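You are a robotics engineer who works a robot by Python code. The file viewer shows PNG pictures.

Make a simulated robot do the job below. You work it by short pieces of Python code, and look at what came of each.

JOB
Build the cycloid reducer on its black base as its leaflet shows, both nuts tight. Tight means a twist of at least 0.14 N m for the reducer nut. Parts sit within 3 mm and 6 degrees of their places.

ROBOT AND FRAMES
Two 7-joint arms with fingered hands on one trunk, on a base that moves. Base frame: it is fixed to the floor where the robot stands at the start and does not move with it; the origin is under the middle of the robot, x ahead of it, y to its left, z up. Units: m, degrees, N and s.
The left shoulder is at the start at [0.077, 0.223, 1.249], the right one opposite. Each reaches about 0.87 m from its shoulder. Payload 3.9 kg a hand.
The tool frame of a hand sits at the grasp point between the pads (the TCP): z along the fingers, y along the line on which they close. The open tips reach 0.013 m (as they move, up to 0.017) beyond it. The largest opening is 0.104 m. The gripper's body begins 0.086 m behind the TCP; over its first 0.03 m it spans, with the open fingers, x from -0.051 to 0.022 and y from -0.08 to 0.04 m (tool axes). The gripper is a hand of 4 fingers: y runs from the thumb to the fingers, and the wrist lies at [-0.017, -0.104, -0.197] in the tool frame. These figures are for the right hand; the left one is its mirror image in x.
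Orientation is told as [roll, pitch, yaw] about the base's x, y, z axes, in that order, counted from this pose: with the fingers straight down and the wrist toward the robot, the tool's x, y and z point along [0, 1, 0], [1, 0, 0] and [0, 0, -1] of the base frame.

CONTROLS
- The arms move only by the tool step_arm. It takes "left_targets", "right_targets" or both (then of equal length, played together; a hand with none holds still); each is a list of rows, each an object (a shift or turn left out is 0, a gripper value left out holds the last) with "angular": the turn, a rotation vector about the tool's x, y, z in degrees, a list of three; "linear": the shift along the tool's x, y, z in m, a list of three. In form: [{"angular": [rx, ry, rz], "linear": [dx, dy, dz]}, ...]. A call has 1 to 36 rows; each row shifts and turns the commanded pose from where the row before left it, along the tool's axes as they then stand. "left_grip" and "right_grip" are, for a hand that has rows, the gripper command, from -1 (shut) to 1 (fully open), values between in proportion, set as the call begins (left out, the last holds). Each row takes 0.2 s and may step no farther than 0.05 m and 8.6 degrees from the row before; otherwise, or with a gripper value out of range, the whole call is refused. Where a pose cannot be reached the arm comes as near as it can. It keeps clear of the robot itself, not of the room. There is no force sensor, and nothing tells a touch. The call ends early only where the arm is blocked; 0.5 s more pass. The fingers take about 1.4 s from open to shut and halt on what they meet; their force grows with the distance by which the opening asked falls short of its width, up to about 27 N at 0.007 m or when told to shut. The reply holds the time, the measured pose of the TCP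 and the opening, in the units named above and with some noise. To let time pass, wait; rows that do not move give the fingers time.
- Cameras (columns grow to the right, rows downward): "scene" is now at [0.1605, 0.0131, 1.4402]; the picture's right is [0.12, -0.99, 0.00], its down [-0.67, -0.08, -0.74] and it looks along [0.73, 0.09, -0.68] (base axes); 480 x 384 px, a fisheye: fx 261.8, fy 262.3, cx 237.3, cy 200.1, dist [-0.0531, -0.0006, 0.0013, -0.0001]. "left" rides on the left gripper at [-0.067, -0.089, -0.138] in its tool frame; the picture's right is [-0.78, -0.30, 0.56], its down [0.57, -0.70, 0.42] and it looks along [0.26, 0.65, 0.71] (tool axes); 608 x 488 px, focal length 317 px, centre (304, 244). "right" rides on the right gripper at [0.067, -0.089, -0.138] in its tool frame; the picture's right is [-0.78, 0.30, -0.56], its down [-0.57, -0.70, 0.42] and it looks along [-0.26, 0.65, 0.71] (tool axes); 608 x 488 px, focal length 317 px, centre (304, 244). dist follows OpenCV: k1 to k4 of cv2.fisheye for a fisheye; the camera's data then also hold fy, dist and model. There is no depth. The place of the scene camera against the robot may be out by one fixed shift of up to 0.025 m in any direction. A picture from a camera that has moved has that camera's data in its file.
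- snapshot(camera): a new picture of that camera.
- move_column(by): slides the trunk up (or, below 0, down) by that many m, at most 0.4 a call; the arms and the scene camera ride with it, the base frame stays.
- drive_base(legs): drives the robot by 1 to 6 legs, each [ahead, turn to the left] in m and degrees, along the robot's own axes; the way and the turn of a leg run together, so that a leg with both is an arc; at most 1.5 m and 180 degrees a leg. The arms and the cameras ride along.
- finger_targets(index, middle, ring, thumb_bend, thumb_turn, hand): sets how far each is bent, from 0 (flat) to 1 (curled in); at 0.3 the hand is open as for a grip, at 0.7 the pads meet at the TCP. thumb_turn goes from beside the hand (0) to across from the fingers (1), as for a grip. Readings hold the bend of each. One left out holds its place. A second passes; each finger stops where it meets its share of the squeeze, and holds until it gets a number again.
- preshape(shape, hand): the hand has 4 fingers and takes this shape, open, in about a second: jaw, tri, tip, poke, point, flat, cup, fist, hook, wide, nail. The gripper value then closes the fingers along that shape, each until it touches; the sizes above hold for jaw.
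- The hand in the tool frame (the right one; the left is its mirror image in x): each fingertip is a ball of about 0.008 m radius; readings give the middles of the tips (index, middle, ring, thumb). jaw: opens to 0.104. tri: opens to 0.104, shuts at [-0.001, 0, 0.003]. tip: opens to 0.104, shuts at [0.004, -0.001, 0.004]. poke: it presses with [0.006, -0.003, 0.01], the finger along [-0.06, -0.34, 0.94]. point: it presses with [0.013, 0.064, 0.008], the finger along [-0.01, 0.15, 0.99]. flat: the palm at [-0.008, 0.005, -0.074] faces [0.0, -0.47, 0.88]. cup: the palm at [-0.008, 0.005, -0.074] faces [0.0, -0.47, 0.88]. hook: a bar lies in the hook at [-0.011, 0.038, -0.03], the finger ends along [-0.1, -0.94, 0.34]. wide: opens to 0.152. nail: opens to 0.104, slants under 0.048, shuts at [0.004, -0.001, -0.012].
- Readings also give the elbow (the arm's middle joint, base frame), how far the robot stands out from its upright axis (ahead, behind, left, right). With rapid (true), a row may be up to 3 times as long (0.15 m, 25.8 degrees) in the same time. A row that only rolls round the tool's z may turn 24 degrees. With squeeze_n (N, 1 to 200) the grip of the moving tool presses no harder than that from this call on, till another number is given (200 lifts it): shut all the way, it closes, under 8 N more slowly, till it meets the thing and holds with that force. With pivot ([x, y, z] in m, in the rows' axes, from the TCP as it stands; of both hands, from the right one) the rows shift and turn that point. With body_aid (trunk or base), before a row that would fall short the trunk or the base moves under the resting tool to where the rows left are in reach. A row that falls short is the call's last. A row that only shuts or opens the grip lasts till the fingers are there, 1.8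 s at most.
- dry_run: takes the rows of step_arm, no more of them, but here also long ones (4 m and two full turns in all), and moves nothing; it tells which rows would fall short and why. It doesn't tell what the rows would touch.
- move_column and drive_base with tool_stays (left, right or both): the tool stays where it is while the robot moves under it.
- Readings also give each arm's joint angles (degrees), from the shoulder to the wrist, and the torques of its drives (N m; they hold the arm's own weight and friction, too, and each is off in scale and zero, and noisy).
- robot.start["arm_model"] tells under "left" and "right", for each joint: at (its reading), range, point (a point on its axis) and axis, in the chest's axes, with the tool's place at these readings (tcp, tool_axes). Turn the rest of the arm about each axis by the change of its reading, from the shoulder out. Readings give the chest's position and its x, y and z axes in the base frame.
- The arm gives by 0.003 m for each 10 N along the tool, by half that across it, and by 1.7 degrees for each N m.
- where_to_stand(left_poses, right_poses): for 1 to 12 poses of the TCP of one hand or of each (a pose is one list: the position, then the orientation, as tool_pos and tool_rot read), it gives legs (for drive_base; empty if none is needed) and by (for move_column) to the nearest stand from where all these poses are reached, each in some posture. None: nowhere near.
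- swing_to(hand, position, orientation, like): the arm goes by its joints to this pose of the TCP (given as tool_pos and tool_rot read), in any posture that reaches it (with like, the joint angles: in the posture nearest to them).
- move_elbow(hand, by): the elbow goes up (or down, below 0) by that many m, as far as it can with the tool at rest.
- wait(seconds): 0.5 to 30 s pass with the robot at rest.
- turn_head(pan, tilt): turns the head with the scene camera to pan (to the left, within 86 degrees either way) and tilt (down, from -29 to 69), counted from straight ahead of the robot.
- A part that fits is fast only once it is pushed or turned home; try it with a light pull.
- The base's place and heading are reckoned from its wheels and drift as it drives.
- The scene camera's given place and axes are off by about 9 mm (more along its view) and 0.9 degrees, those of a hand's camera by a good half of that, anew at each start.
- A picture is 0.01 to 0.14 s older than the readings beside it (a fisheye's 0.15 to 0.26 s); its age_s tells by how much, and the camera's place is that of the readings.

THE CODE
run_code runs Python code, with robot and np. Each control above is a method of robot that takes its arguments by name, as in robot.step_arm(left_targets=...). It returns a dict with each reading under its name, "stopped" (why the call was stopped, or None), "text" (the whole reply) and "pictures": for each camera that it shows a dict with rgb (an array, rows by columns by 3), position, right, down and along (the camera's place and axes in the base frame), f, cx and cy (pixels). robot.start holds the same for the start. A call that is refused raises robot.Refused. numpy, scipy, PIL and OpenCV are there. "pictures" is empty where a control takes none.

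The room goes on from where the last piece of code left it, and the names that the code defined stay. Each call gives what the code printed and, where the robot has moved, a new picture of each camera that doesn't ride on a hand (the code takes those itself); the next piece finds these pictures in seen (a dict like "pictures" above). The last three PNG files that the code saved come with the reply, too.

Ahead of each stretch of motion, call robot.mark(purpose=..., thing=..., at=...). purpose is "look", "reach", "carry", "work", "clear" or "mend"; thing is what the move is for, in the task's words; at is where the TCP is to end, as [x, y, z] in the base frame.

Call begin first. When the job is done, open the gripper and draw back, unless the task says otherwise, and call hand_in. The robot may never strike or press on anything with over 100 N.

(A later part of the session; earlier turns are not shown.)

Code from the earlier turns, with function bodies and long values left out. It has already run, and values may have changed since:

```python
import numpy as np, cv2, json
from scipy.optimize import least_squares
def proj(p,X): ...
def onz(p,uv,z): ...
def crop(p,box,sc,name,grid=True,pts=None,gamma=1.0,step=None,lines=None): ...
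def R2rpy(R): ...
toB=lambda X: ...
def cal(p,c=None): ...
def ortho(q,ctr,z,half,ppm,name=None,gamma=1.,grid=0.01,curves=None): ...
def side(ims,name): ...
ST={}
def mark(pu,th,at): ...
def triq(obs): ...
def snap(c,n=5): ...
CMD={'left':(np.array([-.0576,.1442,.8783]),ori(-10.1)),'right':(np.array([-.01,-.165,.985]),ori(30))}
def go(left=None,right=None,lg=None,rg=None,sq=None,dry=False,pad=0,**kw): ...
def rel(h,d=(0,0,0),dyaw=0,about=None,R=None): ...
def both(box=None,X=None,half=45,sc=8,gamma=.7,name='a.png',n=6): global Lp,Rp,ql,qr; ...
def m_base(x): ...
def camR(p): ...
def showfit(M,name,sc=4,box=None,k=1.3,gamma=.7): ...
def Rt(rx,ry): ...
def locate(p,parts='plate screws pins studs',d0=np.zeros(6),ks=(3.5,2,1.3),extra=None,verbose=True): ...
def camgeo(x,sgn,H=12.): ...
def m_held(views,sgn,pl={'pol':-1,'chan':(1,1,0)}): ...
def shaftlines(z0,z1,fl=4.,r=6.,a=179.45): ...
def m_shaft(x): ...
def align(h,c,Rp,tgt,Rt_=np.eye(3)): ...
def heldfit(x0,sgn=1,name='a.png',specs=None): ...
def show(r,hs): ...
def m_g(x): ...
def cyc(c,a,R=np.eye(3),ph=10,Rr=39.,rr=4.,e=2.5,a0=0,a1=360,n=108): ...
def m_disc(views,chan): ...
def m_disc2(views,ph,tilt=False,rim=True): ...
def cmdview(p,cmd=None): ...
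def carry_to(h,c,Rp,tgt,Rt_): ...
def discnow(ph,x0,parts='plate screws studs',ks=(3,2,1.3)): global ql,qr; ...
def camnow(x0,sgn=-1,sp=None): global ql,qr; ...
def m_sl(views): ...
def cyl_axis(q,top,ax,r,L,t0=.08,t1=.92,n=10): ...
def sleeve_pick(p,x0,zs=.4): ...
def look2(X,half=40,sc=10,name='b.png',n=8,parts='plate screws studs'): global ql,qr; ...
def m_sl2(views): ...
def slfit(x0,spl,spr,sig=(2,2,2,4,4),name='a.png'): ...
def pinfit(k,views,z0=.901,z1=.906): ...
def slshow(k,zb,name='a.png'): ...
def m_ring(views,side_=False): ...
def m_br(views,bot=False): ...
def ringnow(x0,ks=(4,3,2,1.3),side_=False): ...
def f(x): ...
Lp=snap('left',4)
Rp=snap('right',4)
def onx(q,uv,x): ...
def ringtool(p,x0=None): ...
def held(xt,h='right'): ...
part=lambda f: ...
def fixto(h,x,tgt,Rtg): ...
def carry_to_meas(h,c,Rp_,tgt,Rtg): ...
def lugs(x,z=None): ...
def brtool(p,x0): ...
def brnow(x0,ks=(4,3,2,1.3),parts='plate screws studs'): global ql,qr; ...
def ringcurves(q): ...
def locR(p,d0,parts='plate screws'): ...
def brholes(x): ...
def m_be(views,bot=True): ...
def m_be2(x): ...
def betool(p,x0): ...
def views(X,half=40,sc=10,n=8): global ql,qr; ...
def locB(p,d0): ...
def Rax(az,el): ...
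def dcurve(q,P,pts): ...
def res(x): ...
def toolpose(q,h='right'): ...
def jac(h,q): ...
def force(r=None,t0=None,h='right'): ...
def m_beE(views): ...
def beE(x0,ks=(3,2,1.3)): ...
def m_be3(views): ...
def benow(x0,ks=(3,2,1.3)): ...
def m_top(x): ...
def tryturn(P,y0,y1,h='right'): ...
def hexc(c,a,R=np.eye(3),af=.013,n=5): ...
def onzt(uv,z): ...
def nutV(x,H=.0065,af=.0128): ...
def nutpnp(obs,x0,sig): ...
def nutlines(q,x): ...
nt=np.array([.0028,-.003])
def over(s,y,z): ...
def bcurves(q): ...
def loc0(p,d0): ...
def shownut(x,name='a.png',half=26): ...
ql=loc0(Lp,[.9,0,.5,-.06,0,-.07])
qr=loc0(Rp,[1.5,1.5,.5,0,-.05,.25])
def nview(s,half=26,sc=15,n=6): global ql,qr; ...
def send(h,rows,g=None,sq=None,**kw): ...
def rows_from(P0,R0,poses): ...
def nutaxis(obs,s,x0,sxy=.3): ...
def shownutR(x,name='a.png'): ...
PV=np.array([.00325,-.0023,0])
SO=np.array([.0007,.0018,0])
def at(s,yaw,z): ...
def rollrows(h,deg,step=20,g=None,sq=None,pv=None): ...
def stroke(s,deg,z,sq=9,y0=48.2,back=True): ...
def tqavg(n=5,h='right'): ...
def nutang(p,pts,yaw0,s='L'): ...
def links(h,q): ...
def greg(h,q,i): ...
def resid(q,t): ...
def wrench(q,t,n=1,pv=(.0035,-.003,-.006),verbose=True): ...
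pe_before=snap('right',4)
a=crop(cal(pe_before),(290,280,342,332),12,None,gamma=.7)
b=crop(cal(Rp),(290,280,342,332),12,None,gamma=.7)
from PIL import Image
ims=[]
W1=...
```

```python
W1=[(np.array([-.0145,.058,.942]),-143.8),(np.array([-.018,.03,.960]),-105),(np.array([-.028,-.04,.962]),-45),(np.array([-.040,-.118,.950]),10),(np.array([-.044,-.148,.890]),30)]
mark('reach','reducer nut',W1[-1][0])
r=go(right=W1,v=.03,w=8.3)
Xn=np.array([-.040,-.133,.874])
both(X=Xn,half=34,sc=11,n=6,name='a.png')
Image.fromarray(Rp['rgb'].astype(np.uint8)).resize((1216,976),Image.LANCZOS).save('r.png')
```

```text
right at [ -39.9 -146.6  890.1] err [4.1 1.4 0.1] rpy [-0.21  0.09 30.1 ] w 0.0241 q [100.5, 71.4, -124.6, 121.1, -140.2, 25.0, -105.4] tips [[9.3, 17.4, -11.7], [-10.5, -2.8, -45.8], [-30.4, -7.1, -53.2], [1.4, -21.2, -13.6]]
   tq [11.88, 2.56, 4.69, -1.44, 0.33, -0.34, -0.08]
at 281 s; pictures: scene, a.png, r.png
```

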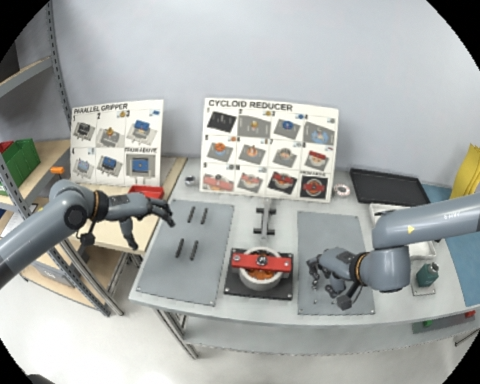

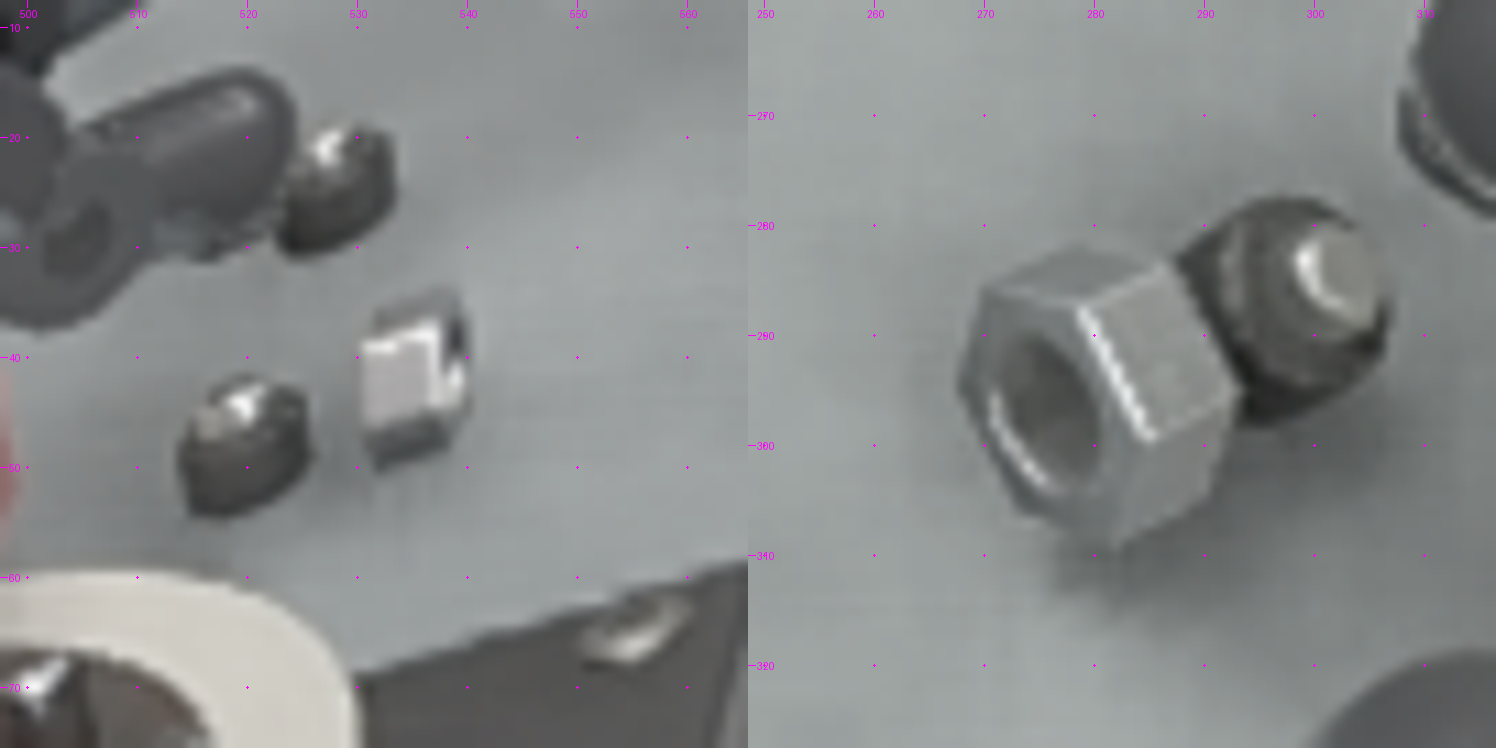

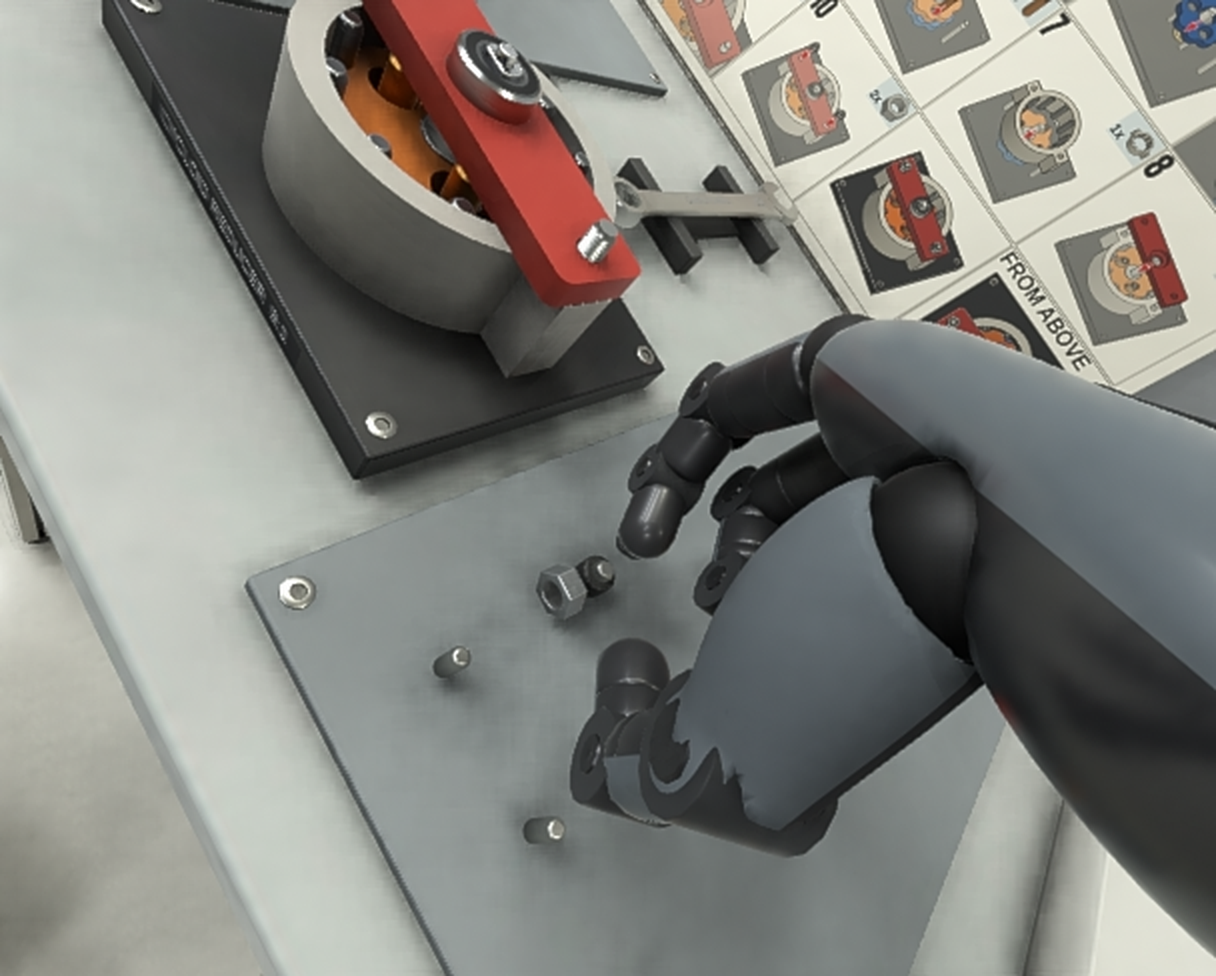

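```python
print(ST['time'],ST['right_tool_pos'],toB(np.array(ST['right_tool_pos']))*1000,ST['robot x, y, heading'],ST['chest position'])
Lp=snap('left',6);Rp=snap('right',6)
print(ST['time'],ST['right_tool_pos'],toB(np.array(ST['right_tool_pos']))*1000)
Pt,Rtl=toolpose(cal(Rp)); print('TCP from reading',(Pt*1000).round(1),R2rpy(Rtl))
ql=loc0(Lp,[.8,0,.5,-.05,0,-.07]); qr=loc0(Rp,[1,1,.3,0,-.05,.15])
Pt,Rtl=toolpose(qr); print('TCP',(Pt*1000).round(1),R2rpy(Rtl),'cmd',(CMD['right'][0]*1000).round(1))
for nm,l,r_ in [('top +x+y',(530.5,39.6),(286.3,283.2)),('top -x+y',(536.5,37.3),(278.5,287.2)),('apex +x',(530.7,46.8),(278.5,281.8)),('apex -x',(536.7,44.8),(270,285.8)),('pin top',(519.8,42.8),(302.5,283.8)),('ped top',(519.8,46),(299.3,286.2))]:
    X=triq([(ql,l),(qr,r_)]); print(nm,(X*1000).round(1),(proj(ql,X)-l).round(1),(proj(qr,X)-r_).round(1),'tool',(Rtl.T@(X-Pt)*1000).round(1))
```

```text
281.0 [0.86, -0.074, 0.8917] [ -40.496  -145.1268  891.7   ] [0.3909, -0.1934, 32.3] [0.3915, -0.1912, 1.2414]
281.0 [0.86, -0.074, 0.8917] [ -40.496  -145.1268  891.7   ]
TCP from reading [ -39.9 -146.6  890.1] [-0.2094  0.09   30.0951]
left view shift [-0.15  0.32  0.46 -0.08  0.11 -0.21] n 117 inl 89 med 0.2
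right view shift [ 2.88  1.27 -3.88 -0.02  0.    0.08] n 82 inl 61 med 0.17
TCP [ -36.8 -145.4  886.3] [-0.2246  0.1029 30.1771] cmd [ -44. -148.  890.]
top +x+y [ -39.9 -127.2  881.4] [-1.2 -0.4] [-0.3  0.1] tool [17.3  6.4  4.8]
top -x+y [ -45.7 -127.   881.4] [-0.8 -0.2] [-0.2  0.1] tool [20.4  1.5  4.8]
apex +x [ -39.4 -124.2  875.2] [-1.6 -0.5] [-0.4  0.2] tool [19.6  8.4 11. ]
apex -x [ -45.4 -123.8  874.9] [-1.  -0.3] [-0.2  0.1] tool [23.   3.4 11.3]
pin top [ -28.8 -132.2  879.8] [-1.3 -0.5] [-0.3  0.1] tool [ 7.5 13.5  6.4]
ped top [ -28.5 -132.4  875.9] [-1.1 -0.4] [-0.3  0.1] tool [ 7.  13.7 10.3]
at 281 s; pictures: none, as the robot has not moved
```

```python
am=robot.start['arm_model']['right']
print([j['range'] for j in am['joints']] if 'joints' in am else am)
print(toB(np.array([0.862, -0.051, 0.918]))*1000)
tips=np.array(ST['right_fingertips'])
B_=[Pt+Rtl@tips[i] for i in(0,3)]
print('balls',np.array(B_)*1000)
def ballc(q,X,r=.008):
    d=X-q['position'];d/=np.linalg.norm(d);a=np.cross(d,[0,0,1.]);a/=np.linalg.norm(a);b=np.cross(d,a)
    return proj(q,np.array([X+r*(np.cos(t)*a+np.sin(t)*b) for t in np.linspace(0,2*np.pi,30)]))
a=crop(ql,(490,0,560,60),12,None,gamma=.6,lines=[ballc(ql,X) for X in B_])
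b=crop(qr,(270,250,340,310),12,None,gamma=.6,lines=[ballc(qr,X) for X in B_])
side([a,b],'a.png')
for uv in[(286.3,283.2),(278.5,287.2),(285,299.6),(293,295.3)]: print((onz(qr,uv,.8812)*1000).round(1))
```

```text
{'at': [64.94, 66.69, -44.64, 102.75, -115.99, 80.2, -132.73], 'range': [[-66.0, 170.0], [-23.0, 147.0], [-147.0, 147.0], [2.0, 144.0], [-164.0, 164.0], [-115.0, 115.0], [-172.0, 172.0]], 'point': [[0.0698, -0.1536, 0.0001], [0.0884, -0.2196, 0.0114], [0.1394, -0.2897, 0.0081], [0.2819, -0.4365, 0.0083], [0.3735, -0.3773, 0.038], [0.4848, -0.1678, 0.0727], [0.5179, -0.1677, 0.0287]], 'axis': [[-0.0001, -0.9554, 0.2955], [-0.4233, -0.2677, -0.8655], [0.5883, -0.8077, -0.038], [-0.1927, -0.1856, 0.9635], [0.6361, 0.724, 0.2667], [-0.5871, 0.6785, -0.4416], [0.6016, 0.0007, -0.7988]], 'slides': [False, False, False, False, False, False, False], 'tcp': [0.5892, -0.1508, -0.1239], 'tool_axes': [[-0.0006, 1.0, 0.0005], [1.0, 0.0006, -0.0002], [-0.0002, 0.0005, -1.0]]}
[ -26.7733 -126.561   918.    ]
balls [[ -26.4054 -128.5303  897.9102]
 [ -55.8038 -154.7546  899.9105]]
[ -39.5 -127.2  881.2]
[ -45.4 -127.   881.2]
[ -45.8 -134.4  881.2]
[ -39.7 -134.8  881.2]
at 281 s; pictures: a.png
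```

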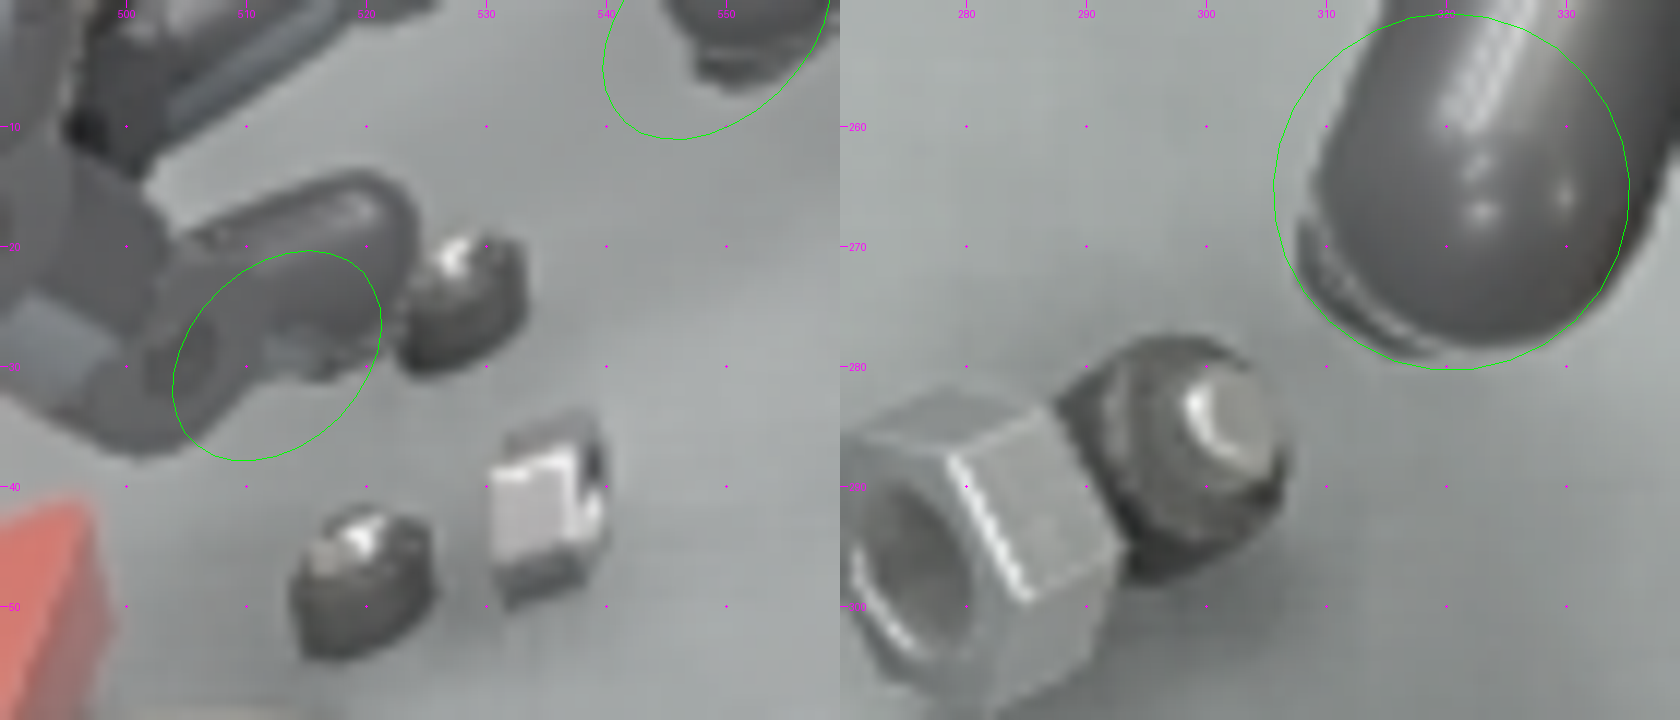

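```python
def relfit(Lq,Rp_,ball_l,pairs,verbose=True):
    q0=cal(Rp_); P0,R0=toolpose(q0)
    bt=np.array([.0087,.0178,-.0117])
    def mk(d):
        q=dict(q0); q['position']=q0['position']+d/1000; return q
    def f(x):
        q=mk(x[:3]); r=list((proj(Lq,P0+x[:3]/1000+R0@bt)-ball_l)/.7)
        for i,(l,r_) in enumerate(pairs):
            X=x[3+3*i:6+3*i]/1000; r+=list((proj(Lq,X)-l)/.6)+list((proj(q,X)-r_)/.4)
        return np.r_[r,x[:3]/4]
    x0=np.r_[0,0,0,np.concatenate([triq([(Lq,l),(q0,r_)])*1000 for l,r_ in pairs])]
    s=least_squares(f,x0); P=P0+s.x[:3]/1000
    print('shift',s.x[:3].round(1),'TCP',(P*1000).round(1),'ball',((P+R0@bt)*1000).round(1),'res',s.fun.round(1))
    for X in s.x[3:].reshape(-1,3): print(X.round(1),'tool',(R0.T@(X-P*1000)).round(1),'from ball',(X-(P+R0@bt)*1000).round(1))
    return mk(s.x[:3]),P,R0
print(proj(cal(Rp),toolpose(cal(Rp))[0]+toolpose(cal(Rp))[1]@np.array([.0087,.0178,-.0117])))
pairs=[((530.5,39.6),(286.3,283.2)),((536.5,37.3),(278.5,287.2)),((530.7,46.8),(278.5,281.8)),((536.7,44.8),(270,285.8)),((519.8,42.8),(302.5,283.8))]
qr2,Pt,Rtl=relfit(ql,Rp,(516.8,21.3),pairs)
qr3=loc0(Rp,[0,0,0,0,0,0]); print(toolpose(qr3)[0]*1000)
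qr3=loc0(Rp,[-1,0,1,0,0,0]); print(toolpose(qr3)[0]*1000)
```

```text
[321.4473 265.5101]
shift [-2.5 -0.7  1. ] TCP [ -42.4 -147.2  891.1] ball [ -31.4 -130.7  902.7] res [ 0.9  0.7 -0.3 -0.2 -0.1  0.1  0.6  0.3  0.2 -0.1 -0.7 -0.4 -0.3  0.1  0.6  0.3  0.2 -0.1 -1.  -0.6 -0.4  0.2 -0.6 -0.2  0.2]
[ -40.4 -129.   879.9] tool [14.8 10.9 11.2] from ball [ -9.    1.7 -22.9]
[ -46.3 -128.7  879.7] tool [18.   5.9 11.3] from ball [-14.9   2.  -23.1]
[ -40.  -125.9  873.6] tool [17.4 12.8 17.4] from ball [ -8.7   4.9 -29.1]
[ -46.2 -125.5  873.1] tool [20.8  7.7 17.9] from ball [-14.8   5.3 -29.6]
[ -29.  -134.2  878.4] tool [ 4.6 18.1 12.6] from ball [  2.3  -3.4 -24.3]
right view shift [-1.26  0.27 -0.87 -0.05 -0.07 -0.05] n 99 inl 82 med 0.12
[ -41.2286 -146.3095  889.3283]
right view shift [-1.26  0.27 -0.87 -0.05 -0.07 -0.05] n 99 inl 82 med 0.12
[ -41.2277 -146.3101  889.3249]
at 281 s; pictures: none, as the robot has not moved
```

```python
W=[rel('right',(-2,-.5,-12.5)),rel('right',(-4.5,-.5,-16.2)),rel('right',(-9,-.5,-16.2)),rel('right',(-14,-.5,-15.5))]
mark('work','reducer nut',W[-1][0])
r=go(right=W,v=.0045)
both(X=np.array([-.048,-.133,.872]),half=34,sc=11,n=6,name='a.png')
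Image.fromarray(Rp['rgb'].astype(np.uint8)).resize((1216,976),Image.LANCZOS).save('r.png')
```

```text
right at [ -56.6 -146.2  874.6] err [1.4 2.3 0.1] rpy [-0.02  0.12 30.04] w 0.0241 q [92.9, 73.7, -119.0, 123.2, -144.2, 28.3, -105.7] tips [[9.3, 17.4, -11.7], [-10.5, -2.8, -45.8], [-30.4, -7.1, -53.2], [1.4, -21.2, -13.6]]
   tq [11.87, 2.32, 5.4, -1.04, 0.45, -0.34, -0.08]
at 283 s; pictures: scene, a.png, r.png
```

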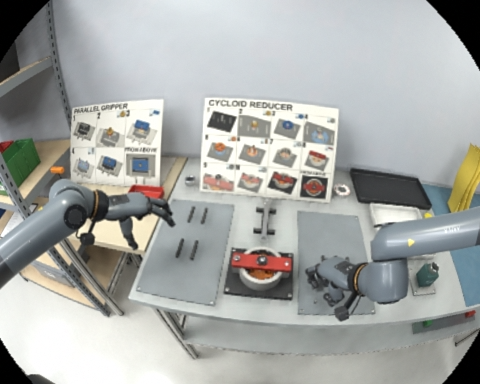

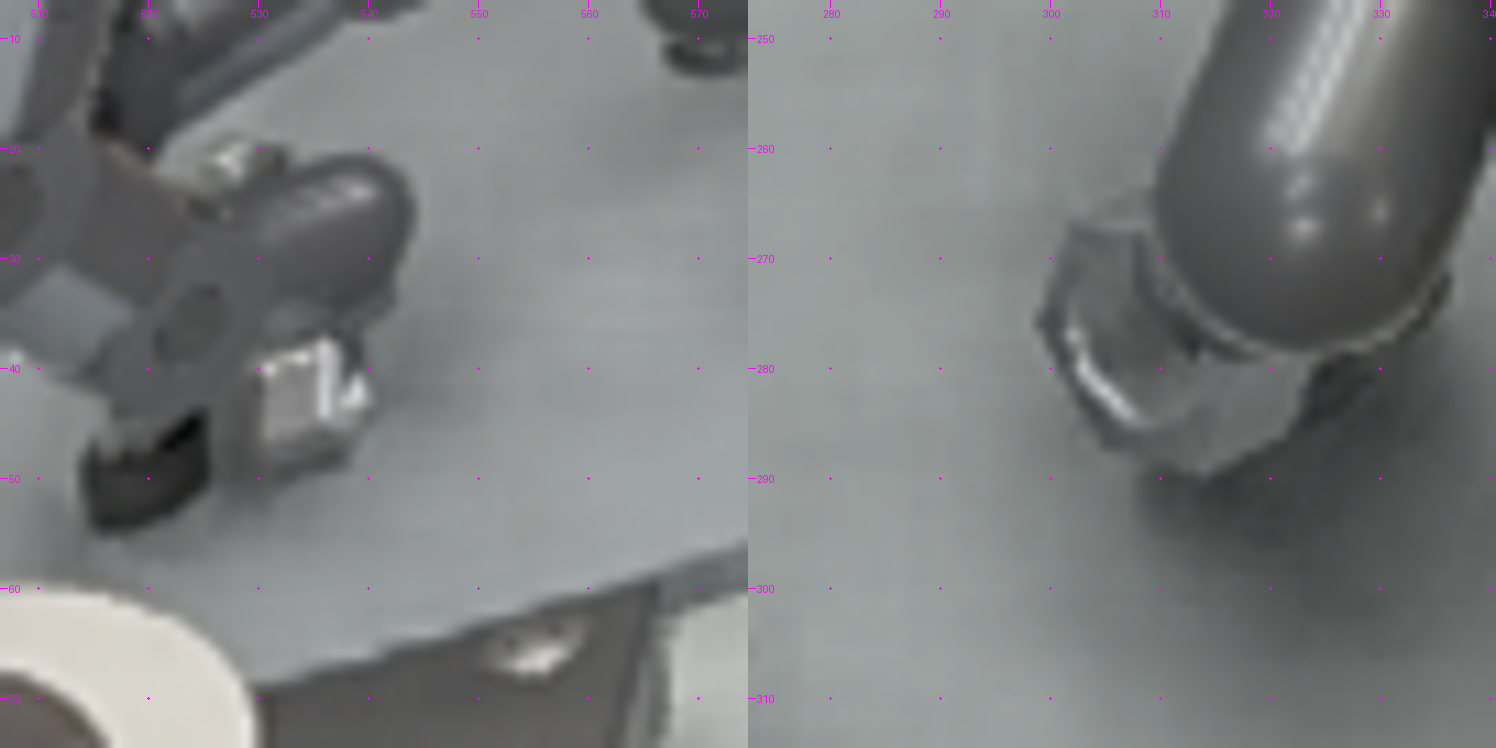

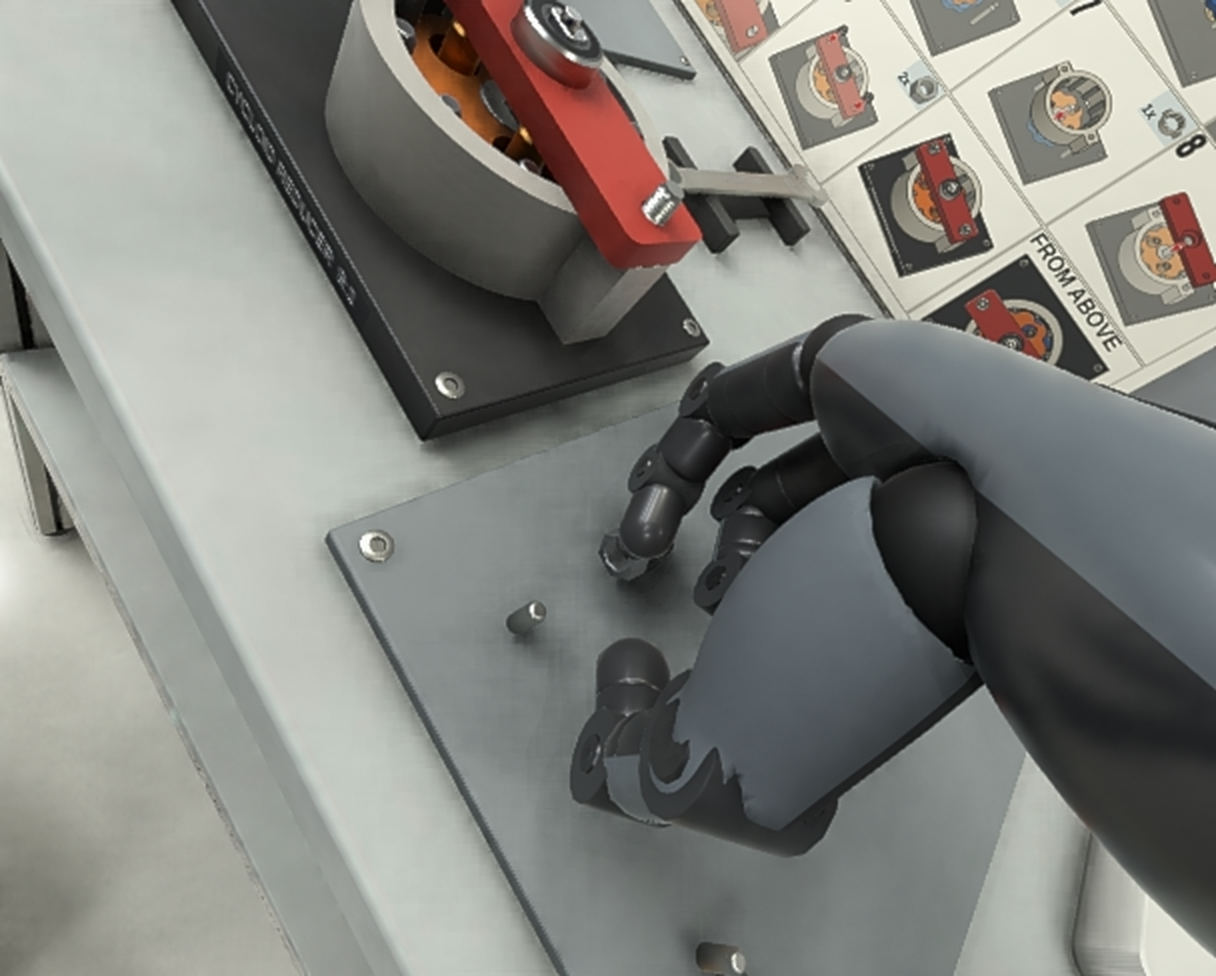

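```python
ql=loc0(Lp,[0,.3,.5,-.08,.1,-.2]); qr=loc0(Rp,[-.5,0,0,0,0,0]); print(toolpose(qr)[0]*1000)
pairs=[((536.5,37.3),(308.3,267.6)),((536.7,44.8),(302,267))]
qr2,Pt,Rtl=relfit(ql,Rp,(536.5,28.3),pairs)
for nm,l,r_ in[('nail front',(541.5,33.5),(311,276)),('nail +x side',(538,37),(307.5,269))]:
    X=triq([(ql,l),(qr2,r_)]); print(nm,(X*1000).round(1),(proj(ql,X)-l).round(1),(proj(qr2,X)-r_).round(1),'tool',(Rtl.T@(X-Pt)*1000).round(1))
a=crop(ql,(510,12,555,57),18,None,gamma=.55); b=crop(qr2,(295,250,340,295),18,None,gamma=.55); side([a,b],'a.png')
```

```text
left view shift [-0.13  0.49  0.88 -0.11  0.07 -0.16] n 117 inl 90 med 0.18
right view shift [-0.1   0.02  0.15 -0.1  -0.24 -0.06] n 89 inl 80 med 0.08
[ -56.7774 -146.1865  874.8712]
shift [-0.8 -1.5  2.7] TCP [ -57.4 -147.7  877.4] ball [ -46.3 -131.3  889. ] res [-0.6 -0.3  1.2  0.8  0.5 -0.2 -0.6 -0.4 -0.3  0.1 -0.2 -0.4  0.7]
[ -46.6 -128.5  879.7] tool [11.3 19.  -2.3] from ball [-0.3  2.8 -9.4]
[ -45.5 -126.2  873.8] tool [12.7 21.1  3.5] from ball [  0.8   5.1 -15.2]
nail front [ -49.5 -133.2  880.8] [-0.6 -0.2] [-0.1  0.1] tool [ 8.6 14.1 -3.5]
nail +x side [ -47.7 -128.9  879.6] [0.5 0.2] [ 0.1 -0. ] tool [11.5 17.8 -2.3]
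at 283 s; pictures: a.png
```

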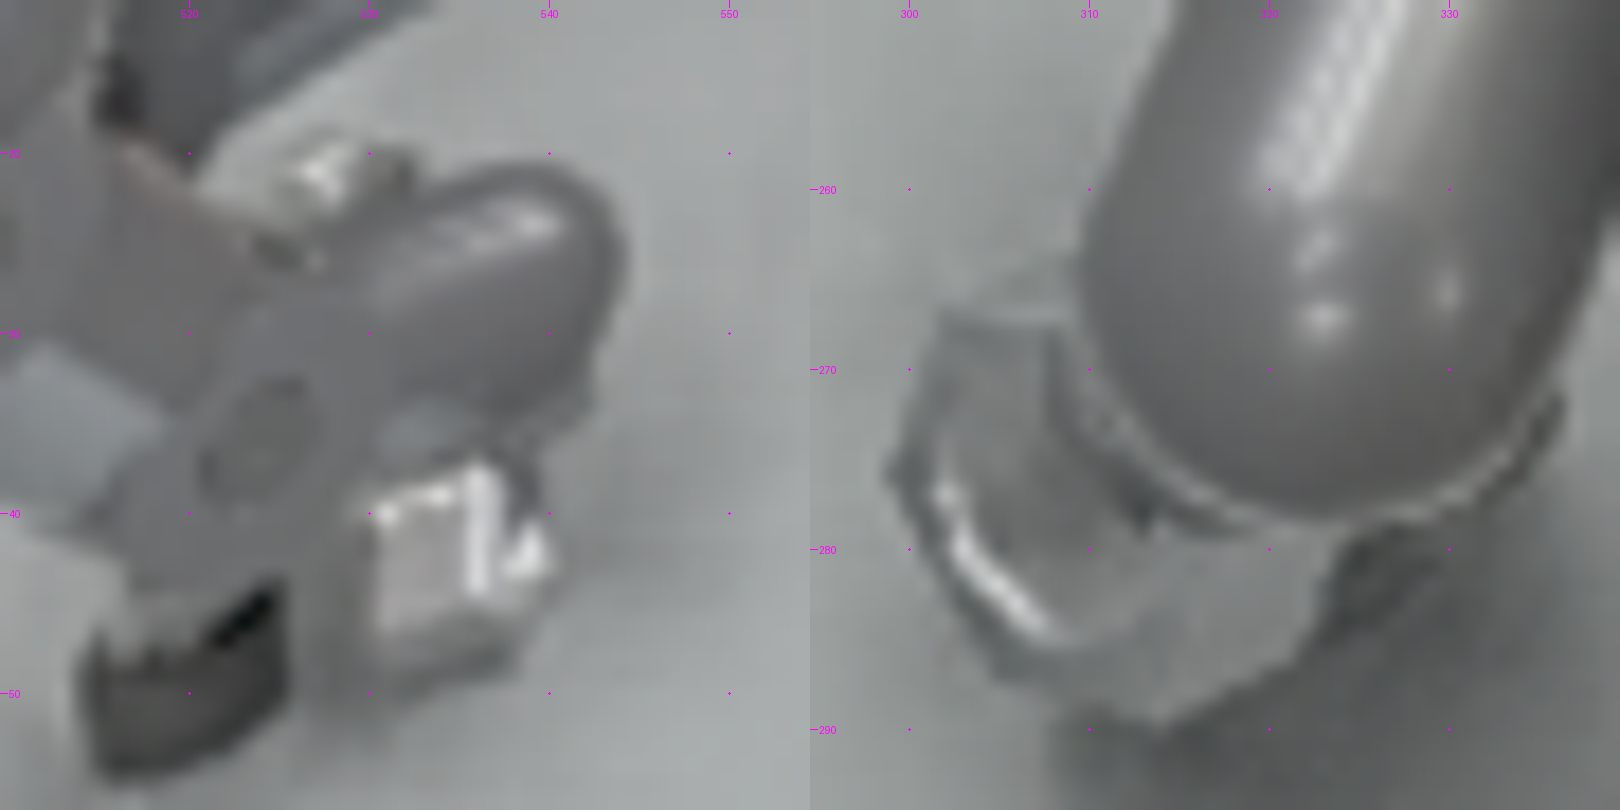

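```python
W=[rel('right',(10.5,2,0.3)),rel('right',(11.8,2,-4))]
mark('mend','reducer nut',W[-1][0])
r=go(right=W,v=.006)
both(X=np.array([-.040,-.132,.877]),half=25,sc=15,n=6,name='a.png',gamma=.55)
```

```text
right at [ -46.  -144.   871.8] err [0.2 2.5 1.3] rpy [-0.07  0.18 29.84] w 0.0241 q [92.9, 71.7, -119.0, 120.5, -143.0, 27.2, -106.1] tips [[9.3, 17.4, -11.7], [-10.5, -2.8, -45.8], [-30.4, -7.1, -53.2], [1.4, -21.2, -13.6]]
   tq [11.75, 2.88, 5.64, -1.64, 0.27, -0.23, -0.08]
at 284 s; pictures: scene, a.png
```

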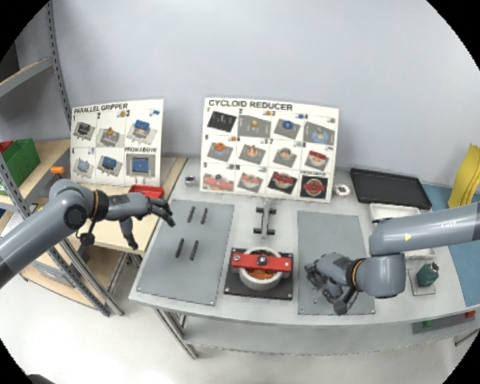

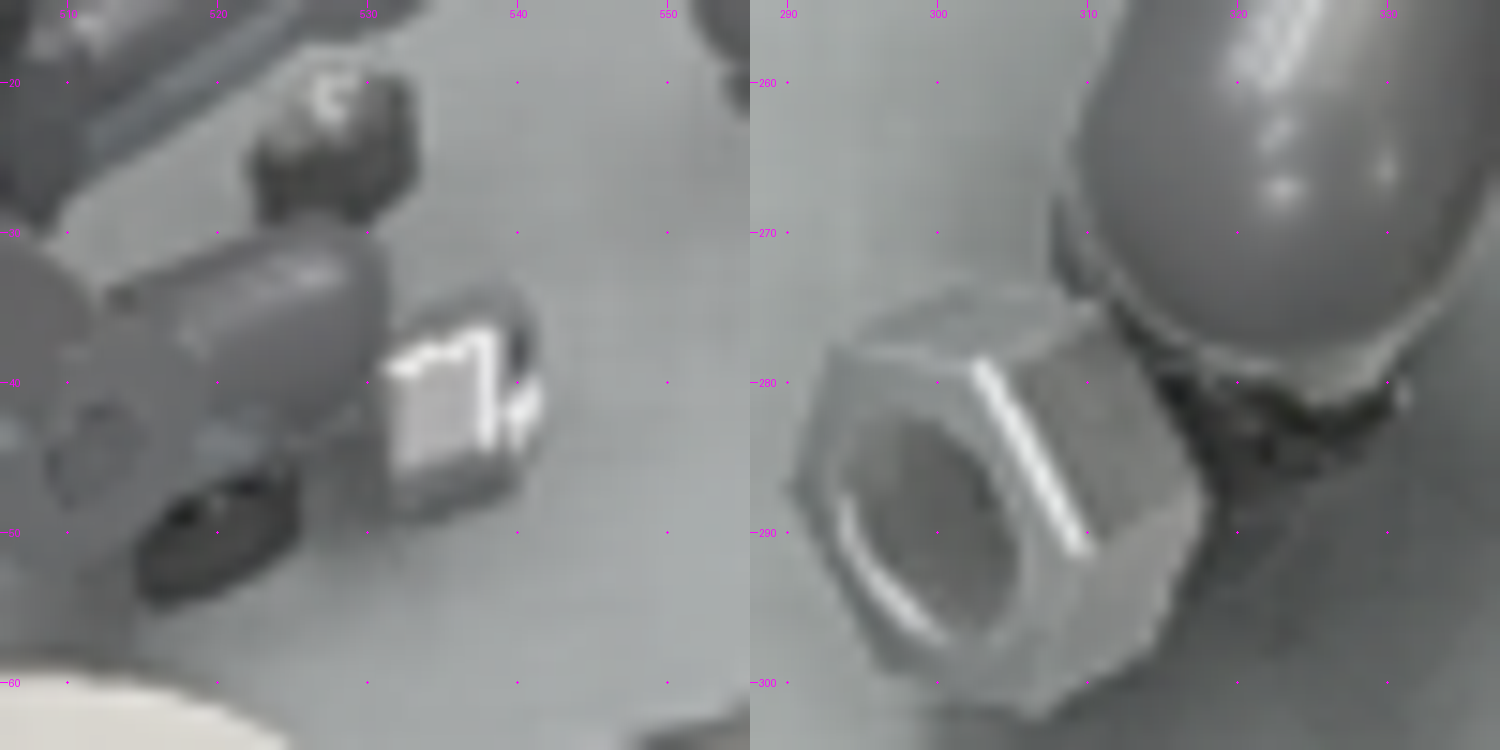

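```python
W=[rel('right',(-4,-.5,-.3)),rel('right',(-10,-1,0.3))]
mark('work','reducer nut',W[-1][0])
r=go(right=W,v=.003)
both(X=np.array([-.050,-.132,.873]),half=30,sc=13,n=6,name='a.png',gamma=.55)
```

```text
right at [ -55.3 -146.   869.9] err [ 0.9  1.5 -0.9] rpy [-0.02  0.11 30.05] w 0.0241 q [91.8, 72.9, -118.4, 122.4, -144.8, 28.3, -105.4] tips [[9.3, 17.4, -11.7], [-10.5, -2.8, -45.8], [-30.4, -7.1, -53.2], [1.4, -21.2, -13.6]]
   tq [11.58, 2.94, 5.59, -1.19, 0.31, -0.3, -0.06]
at 285 s; pictures: scene, a.png
```

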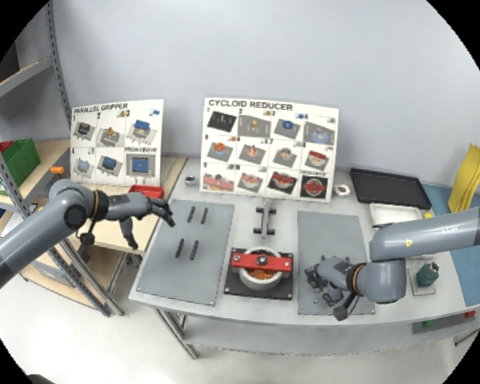

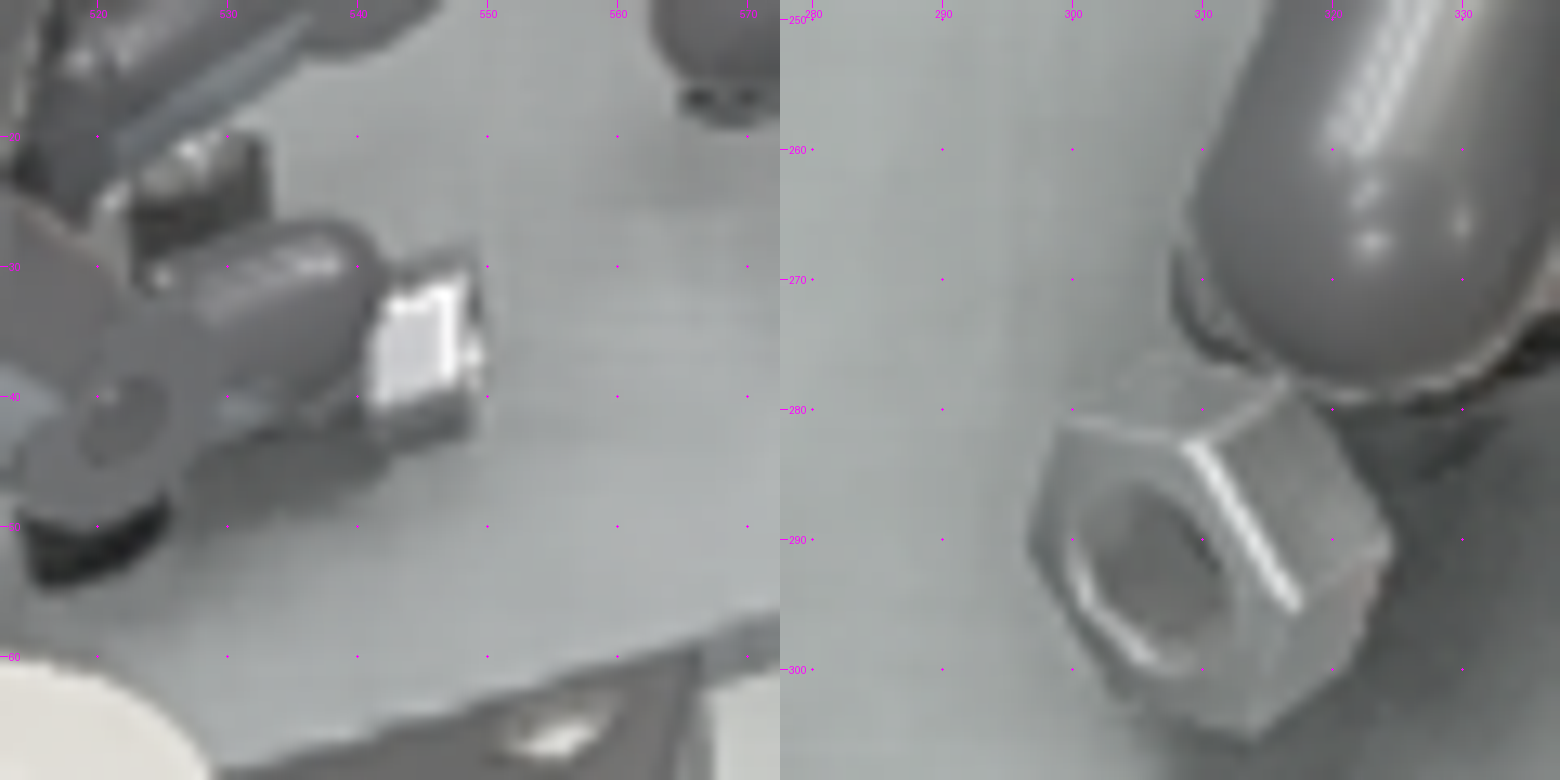

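```python
ql=loc0(Lp,[0,.3,.5,-.08,.1,-.2]); qr=loc0(Rp,[-.5,0,0,0,0,0]); print(toolpose(qr)[0]*1000)
pairs=[((548,30.7),(308.8,282.3)),((547.3,38.7),(299.2,280.8)),((542.3,32.7),(316.5,278))]
qr2,Pt,Rtl=relfit(ql,Rp,(534.5,34.3),pairs)
zt=.8797
for uv in[(316.5,278),(308.8,282.3),(317.3,295.3),(324.7,290.3)]: print((onz(qr2,uv,zt)*1000).round(1))
print('nail front',(Pt+Rtl@np.array([.0086,.0141,-.0035]))*1000)
```

```text
left view shift [-0.05  0.47  0.87 -0.12  0.08 -0.17] n 117 inl 90 med 0.19
right view shift [ 0.52  0.85  0.29 -0.13 -0.15 -0.04] n 84 inl 79 med 0.09
[ -54.7957 -145.1444  870.4661]
shift [-0.1 -1.2  1.6] TCP [ -55.4 -147.2  871.6] ball [ -44.3 -130.7  883.2] res [ 0.1  0.2  0.3  0.2  0.1 -0.   0.6  0.4  0.2 -0.1 -0.9 -0.6 -0.3  0.1 -0.  -0.3  0.4]
[ -55.4 -134.8  880. ] tool [10.7  6.2 -8.4] from ball [-11.1  -4.1  -3.3]
[ -54.7 -131.6  873.1] tool [13.2  8.4 -1.5] from ball [-10.4  -0.8 -10.1]
[ -49.9 -135.   880.7] tool [ 7.8 10.8 -9.1] from ball [-5.6 -4.3 -2.6]
[ -48.9 -135.1  879.7]
[ -55.2 -134.8  879.7]
[ -54.8 -142.9  879.7]
[ -48.4 -142.9  879.7]
nail front [ -47.4769 -132.6739  875.0435]
at 285 s; pictures: none, as the robot has not moved
```

```python
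a=crop(ql,(495,5,555,65),13,None,gamma=.5); b=crop(qr2,(295,220,355,280),13,None,gamma=.5); side([a,b],'a.png')
l=(522.3,41.8); r_=(322.5,234.5)
X=triq([(ql,l),(qr2,r_)]); print((X*1000).round(1),(proj(ql,X)-l).round(1),(proj(qr2,X)-r_).round(1),'tool',(Rtl.T@(X-Pt)*1000).round(1))
```

```text
[ -35.3 -116.3  887.4] [-0.5 -0.3] [-0.2  0.1] tool [ 16.7  32.8 -15.9]
at 285 s; pictures: a.png
```

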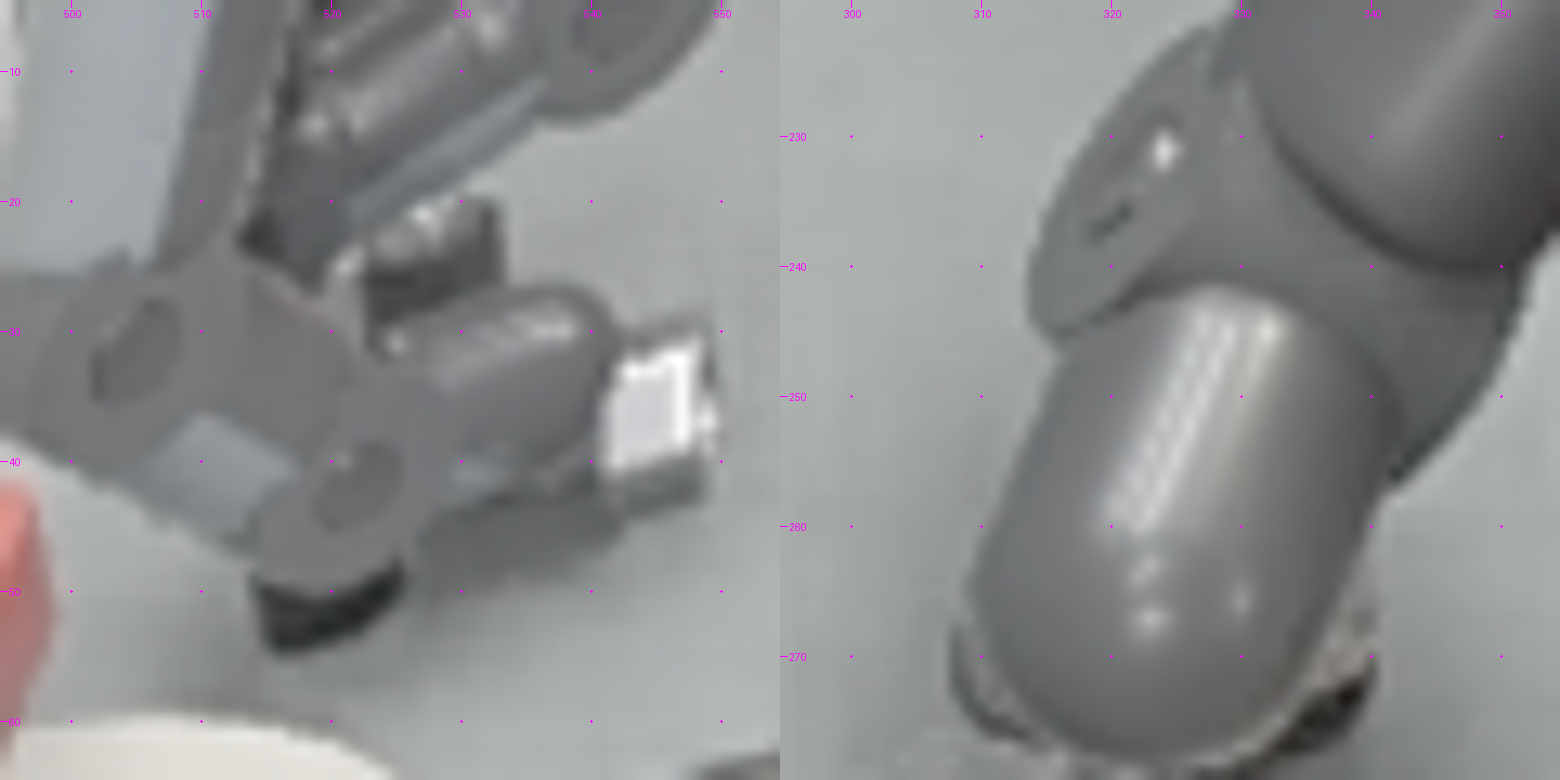

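```python
W=[rel('right',d) for d in[(2.5,-3,.2),(2.5,-7.5,.2),(0.8,-7.8,.7),(-1.5,-7.8,2.3),(-4.5,-7.8,3.4),(-10,-7.8,3.9)]]
mark('mend','reducer nut',W[-1][0])
r=go(right=W,v=.003)
both(X=np.array([-.058,-.139,.873]),half=30,sc=13,n=6,name='a.png',gamma=.55)
```

```text
right at [ -64.8 -152.1  874.4] err [ 1.4  3.2 -0.3] rpy [-0.1   0.01 29.97] w 0.0241 q [92.3, 75.7, -119.1, 124.8, -145.2, 28.3, -106.2] tips [[9.3, 17.4, -11.7], [-10.5, -2.8, -45.8], [-30.4, -7.1, -53.2], [1.4, -21.2, -13.6]]
   tq [10.8, 2.34, 5.1, -0.36, 0.28, -0.35, -0.02]
at 287 s; pictures: scene, a.png
```

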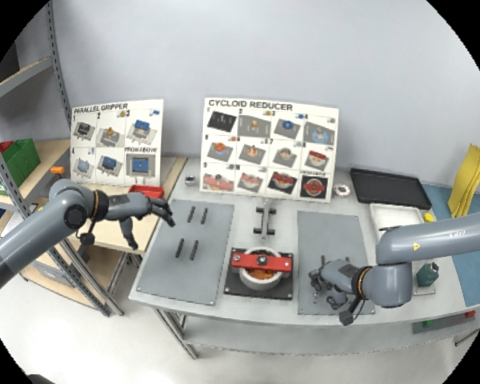

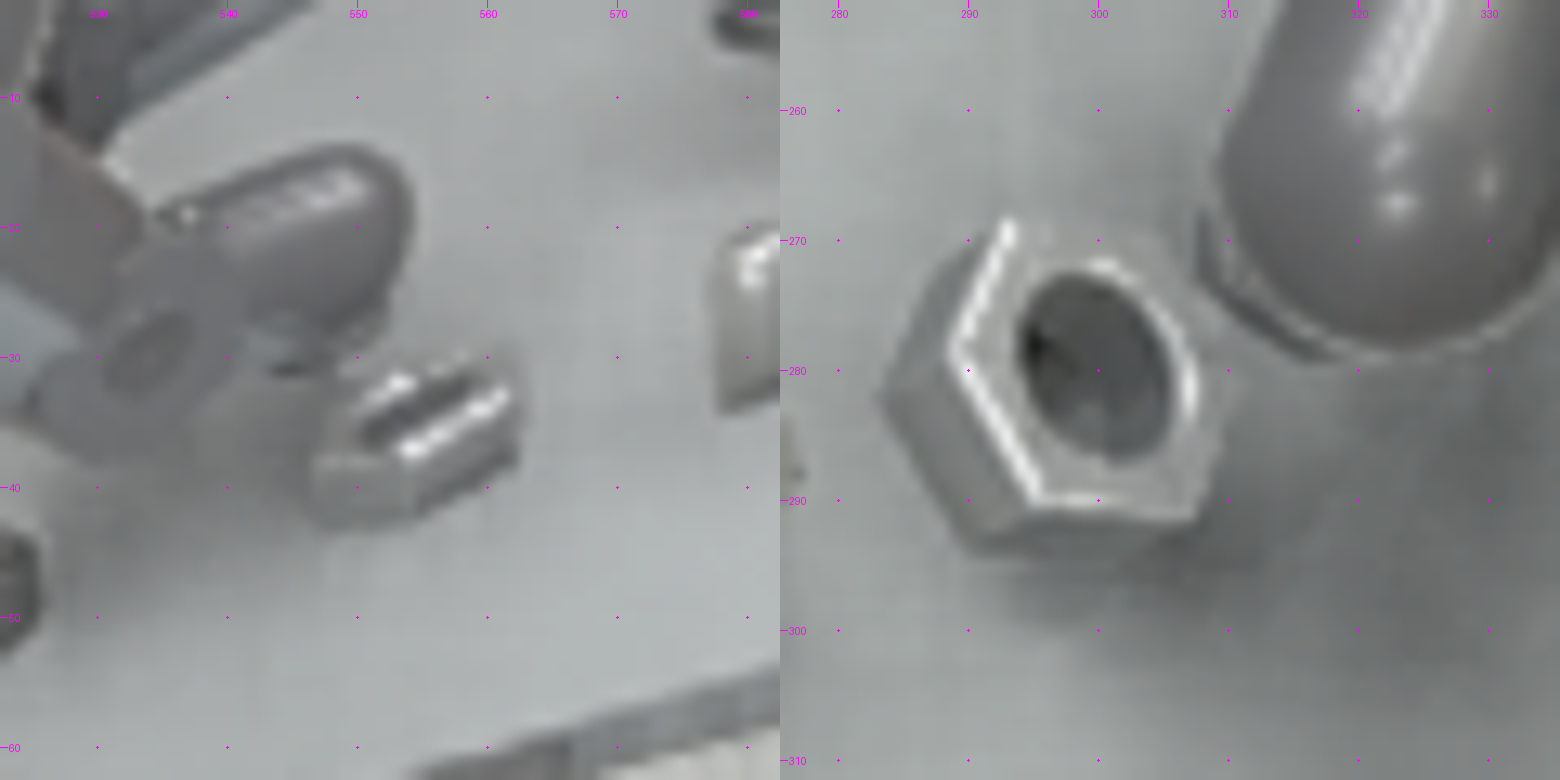

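```python
ql=loc0(Lp,[0,.3,.5,-.08,.1,-.2]); qr=loc0(Rp,[-.5,0,0,0,0,0]); print(toolpose(qr)[0]*1000)
pairs=[((555.3,34),(300,279.8)),((547,38),(293.3,268.3)),((554.5,37.7),(288.8,278.7)),((562,33.3),(295.3,290))]
qr2,Pt,Rtl=relfit(ql,Rp,(546.7,21.3),pairs)
Image.fromarray(Rp['rgb'].astype(np.uint8)).resize((1216,976),Image.LANCZOS).save('r.png')
for uv in[(293.3,268.3),(288.8,278.7),(295.3,290),(307,291.3),(300,279.8)]: print((onz(qr2,uv,.8732)*1000).round(1))
ortho(qr2,(-.06,-.15),.878,.05,10,'a.png',gamma=.7);
```

```text
left view shift [-0.2   0.36  0.85 -0.08  0.06 -0.18] n 116 inl 88 med 0.17
right view shift [-0.03 -0.9   0.62 -0.03 -0.04  0.03] n 83 inl 78 med 0.07
[ -64.7687 -153.0172  875.0451]
shift [-0.4 -2.4  3.3] TCP [ -65.3 -154.5  877.7] ball [ -54.2 -138.   889.4] res [-1.  -0.5 -2.5 -1.8 -1.   0.4  4.5  3.2  1.9 -0.7  2.4  1.7  1.  -0.4 -3.5 -2.5 -1.5  0.5 -0.1 -0.6  0.8]
[ -59.4 -138.6  873.7] tool [10.9 13.   4. ] from ball [ -5.2  -0.5 -15.7]
[ -56.5 -131.   871.5] tool [15.9 19.3  6.2] from ball [ -2.3   7.  -18. ]
[ -61.2 -134.8  868.6] tool [15.  13.3  9.1] from ball [ -7.    3.2 -20.9]
[ -64.  -142.   870.9] tool [10.1  7.3  6.8] from ball [ -9.8  -4.  -18.5]
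[ -58.5 -131.1  873.2]
[ -65.2 -134.9  873.2]
[ -65.3 -142.1  873.2]
[ -58.6 -146.2  873.2]
[ -58.7 -138.6  873.2]
at 287 s; pictures: r.png, a.png
```

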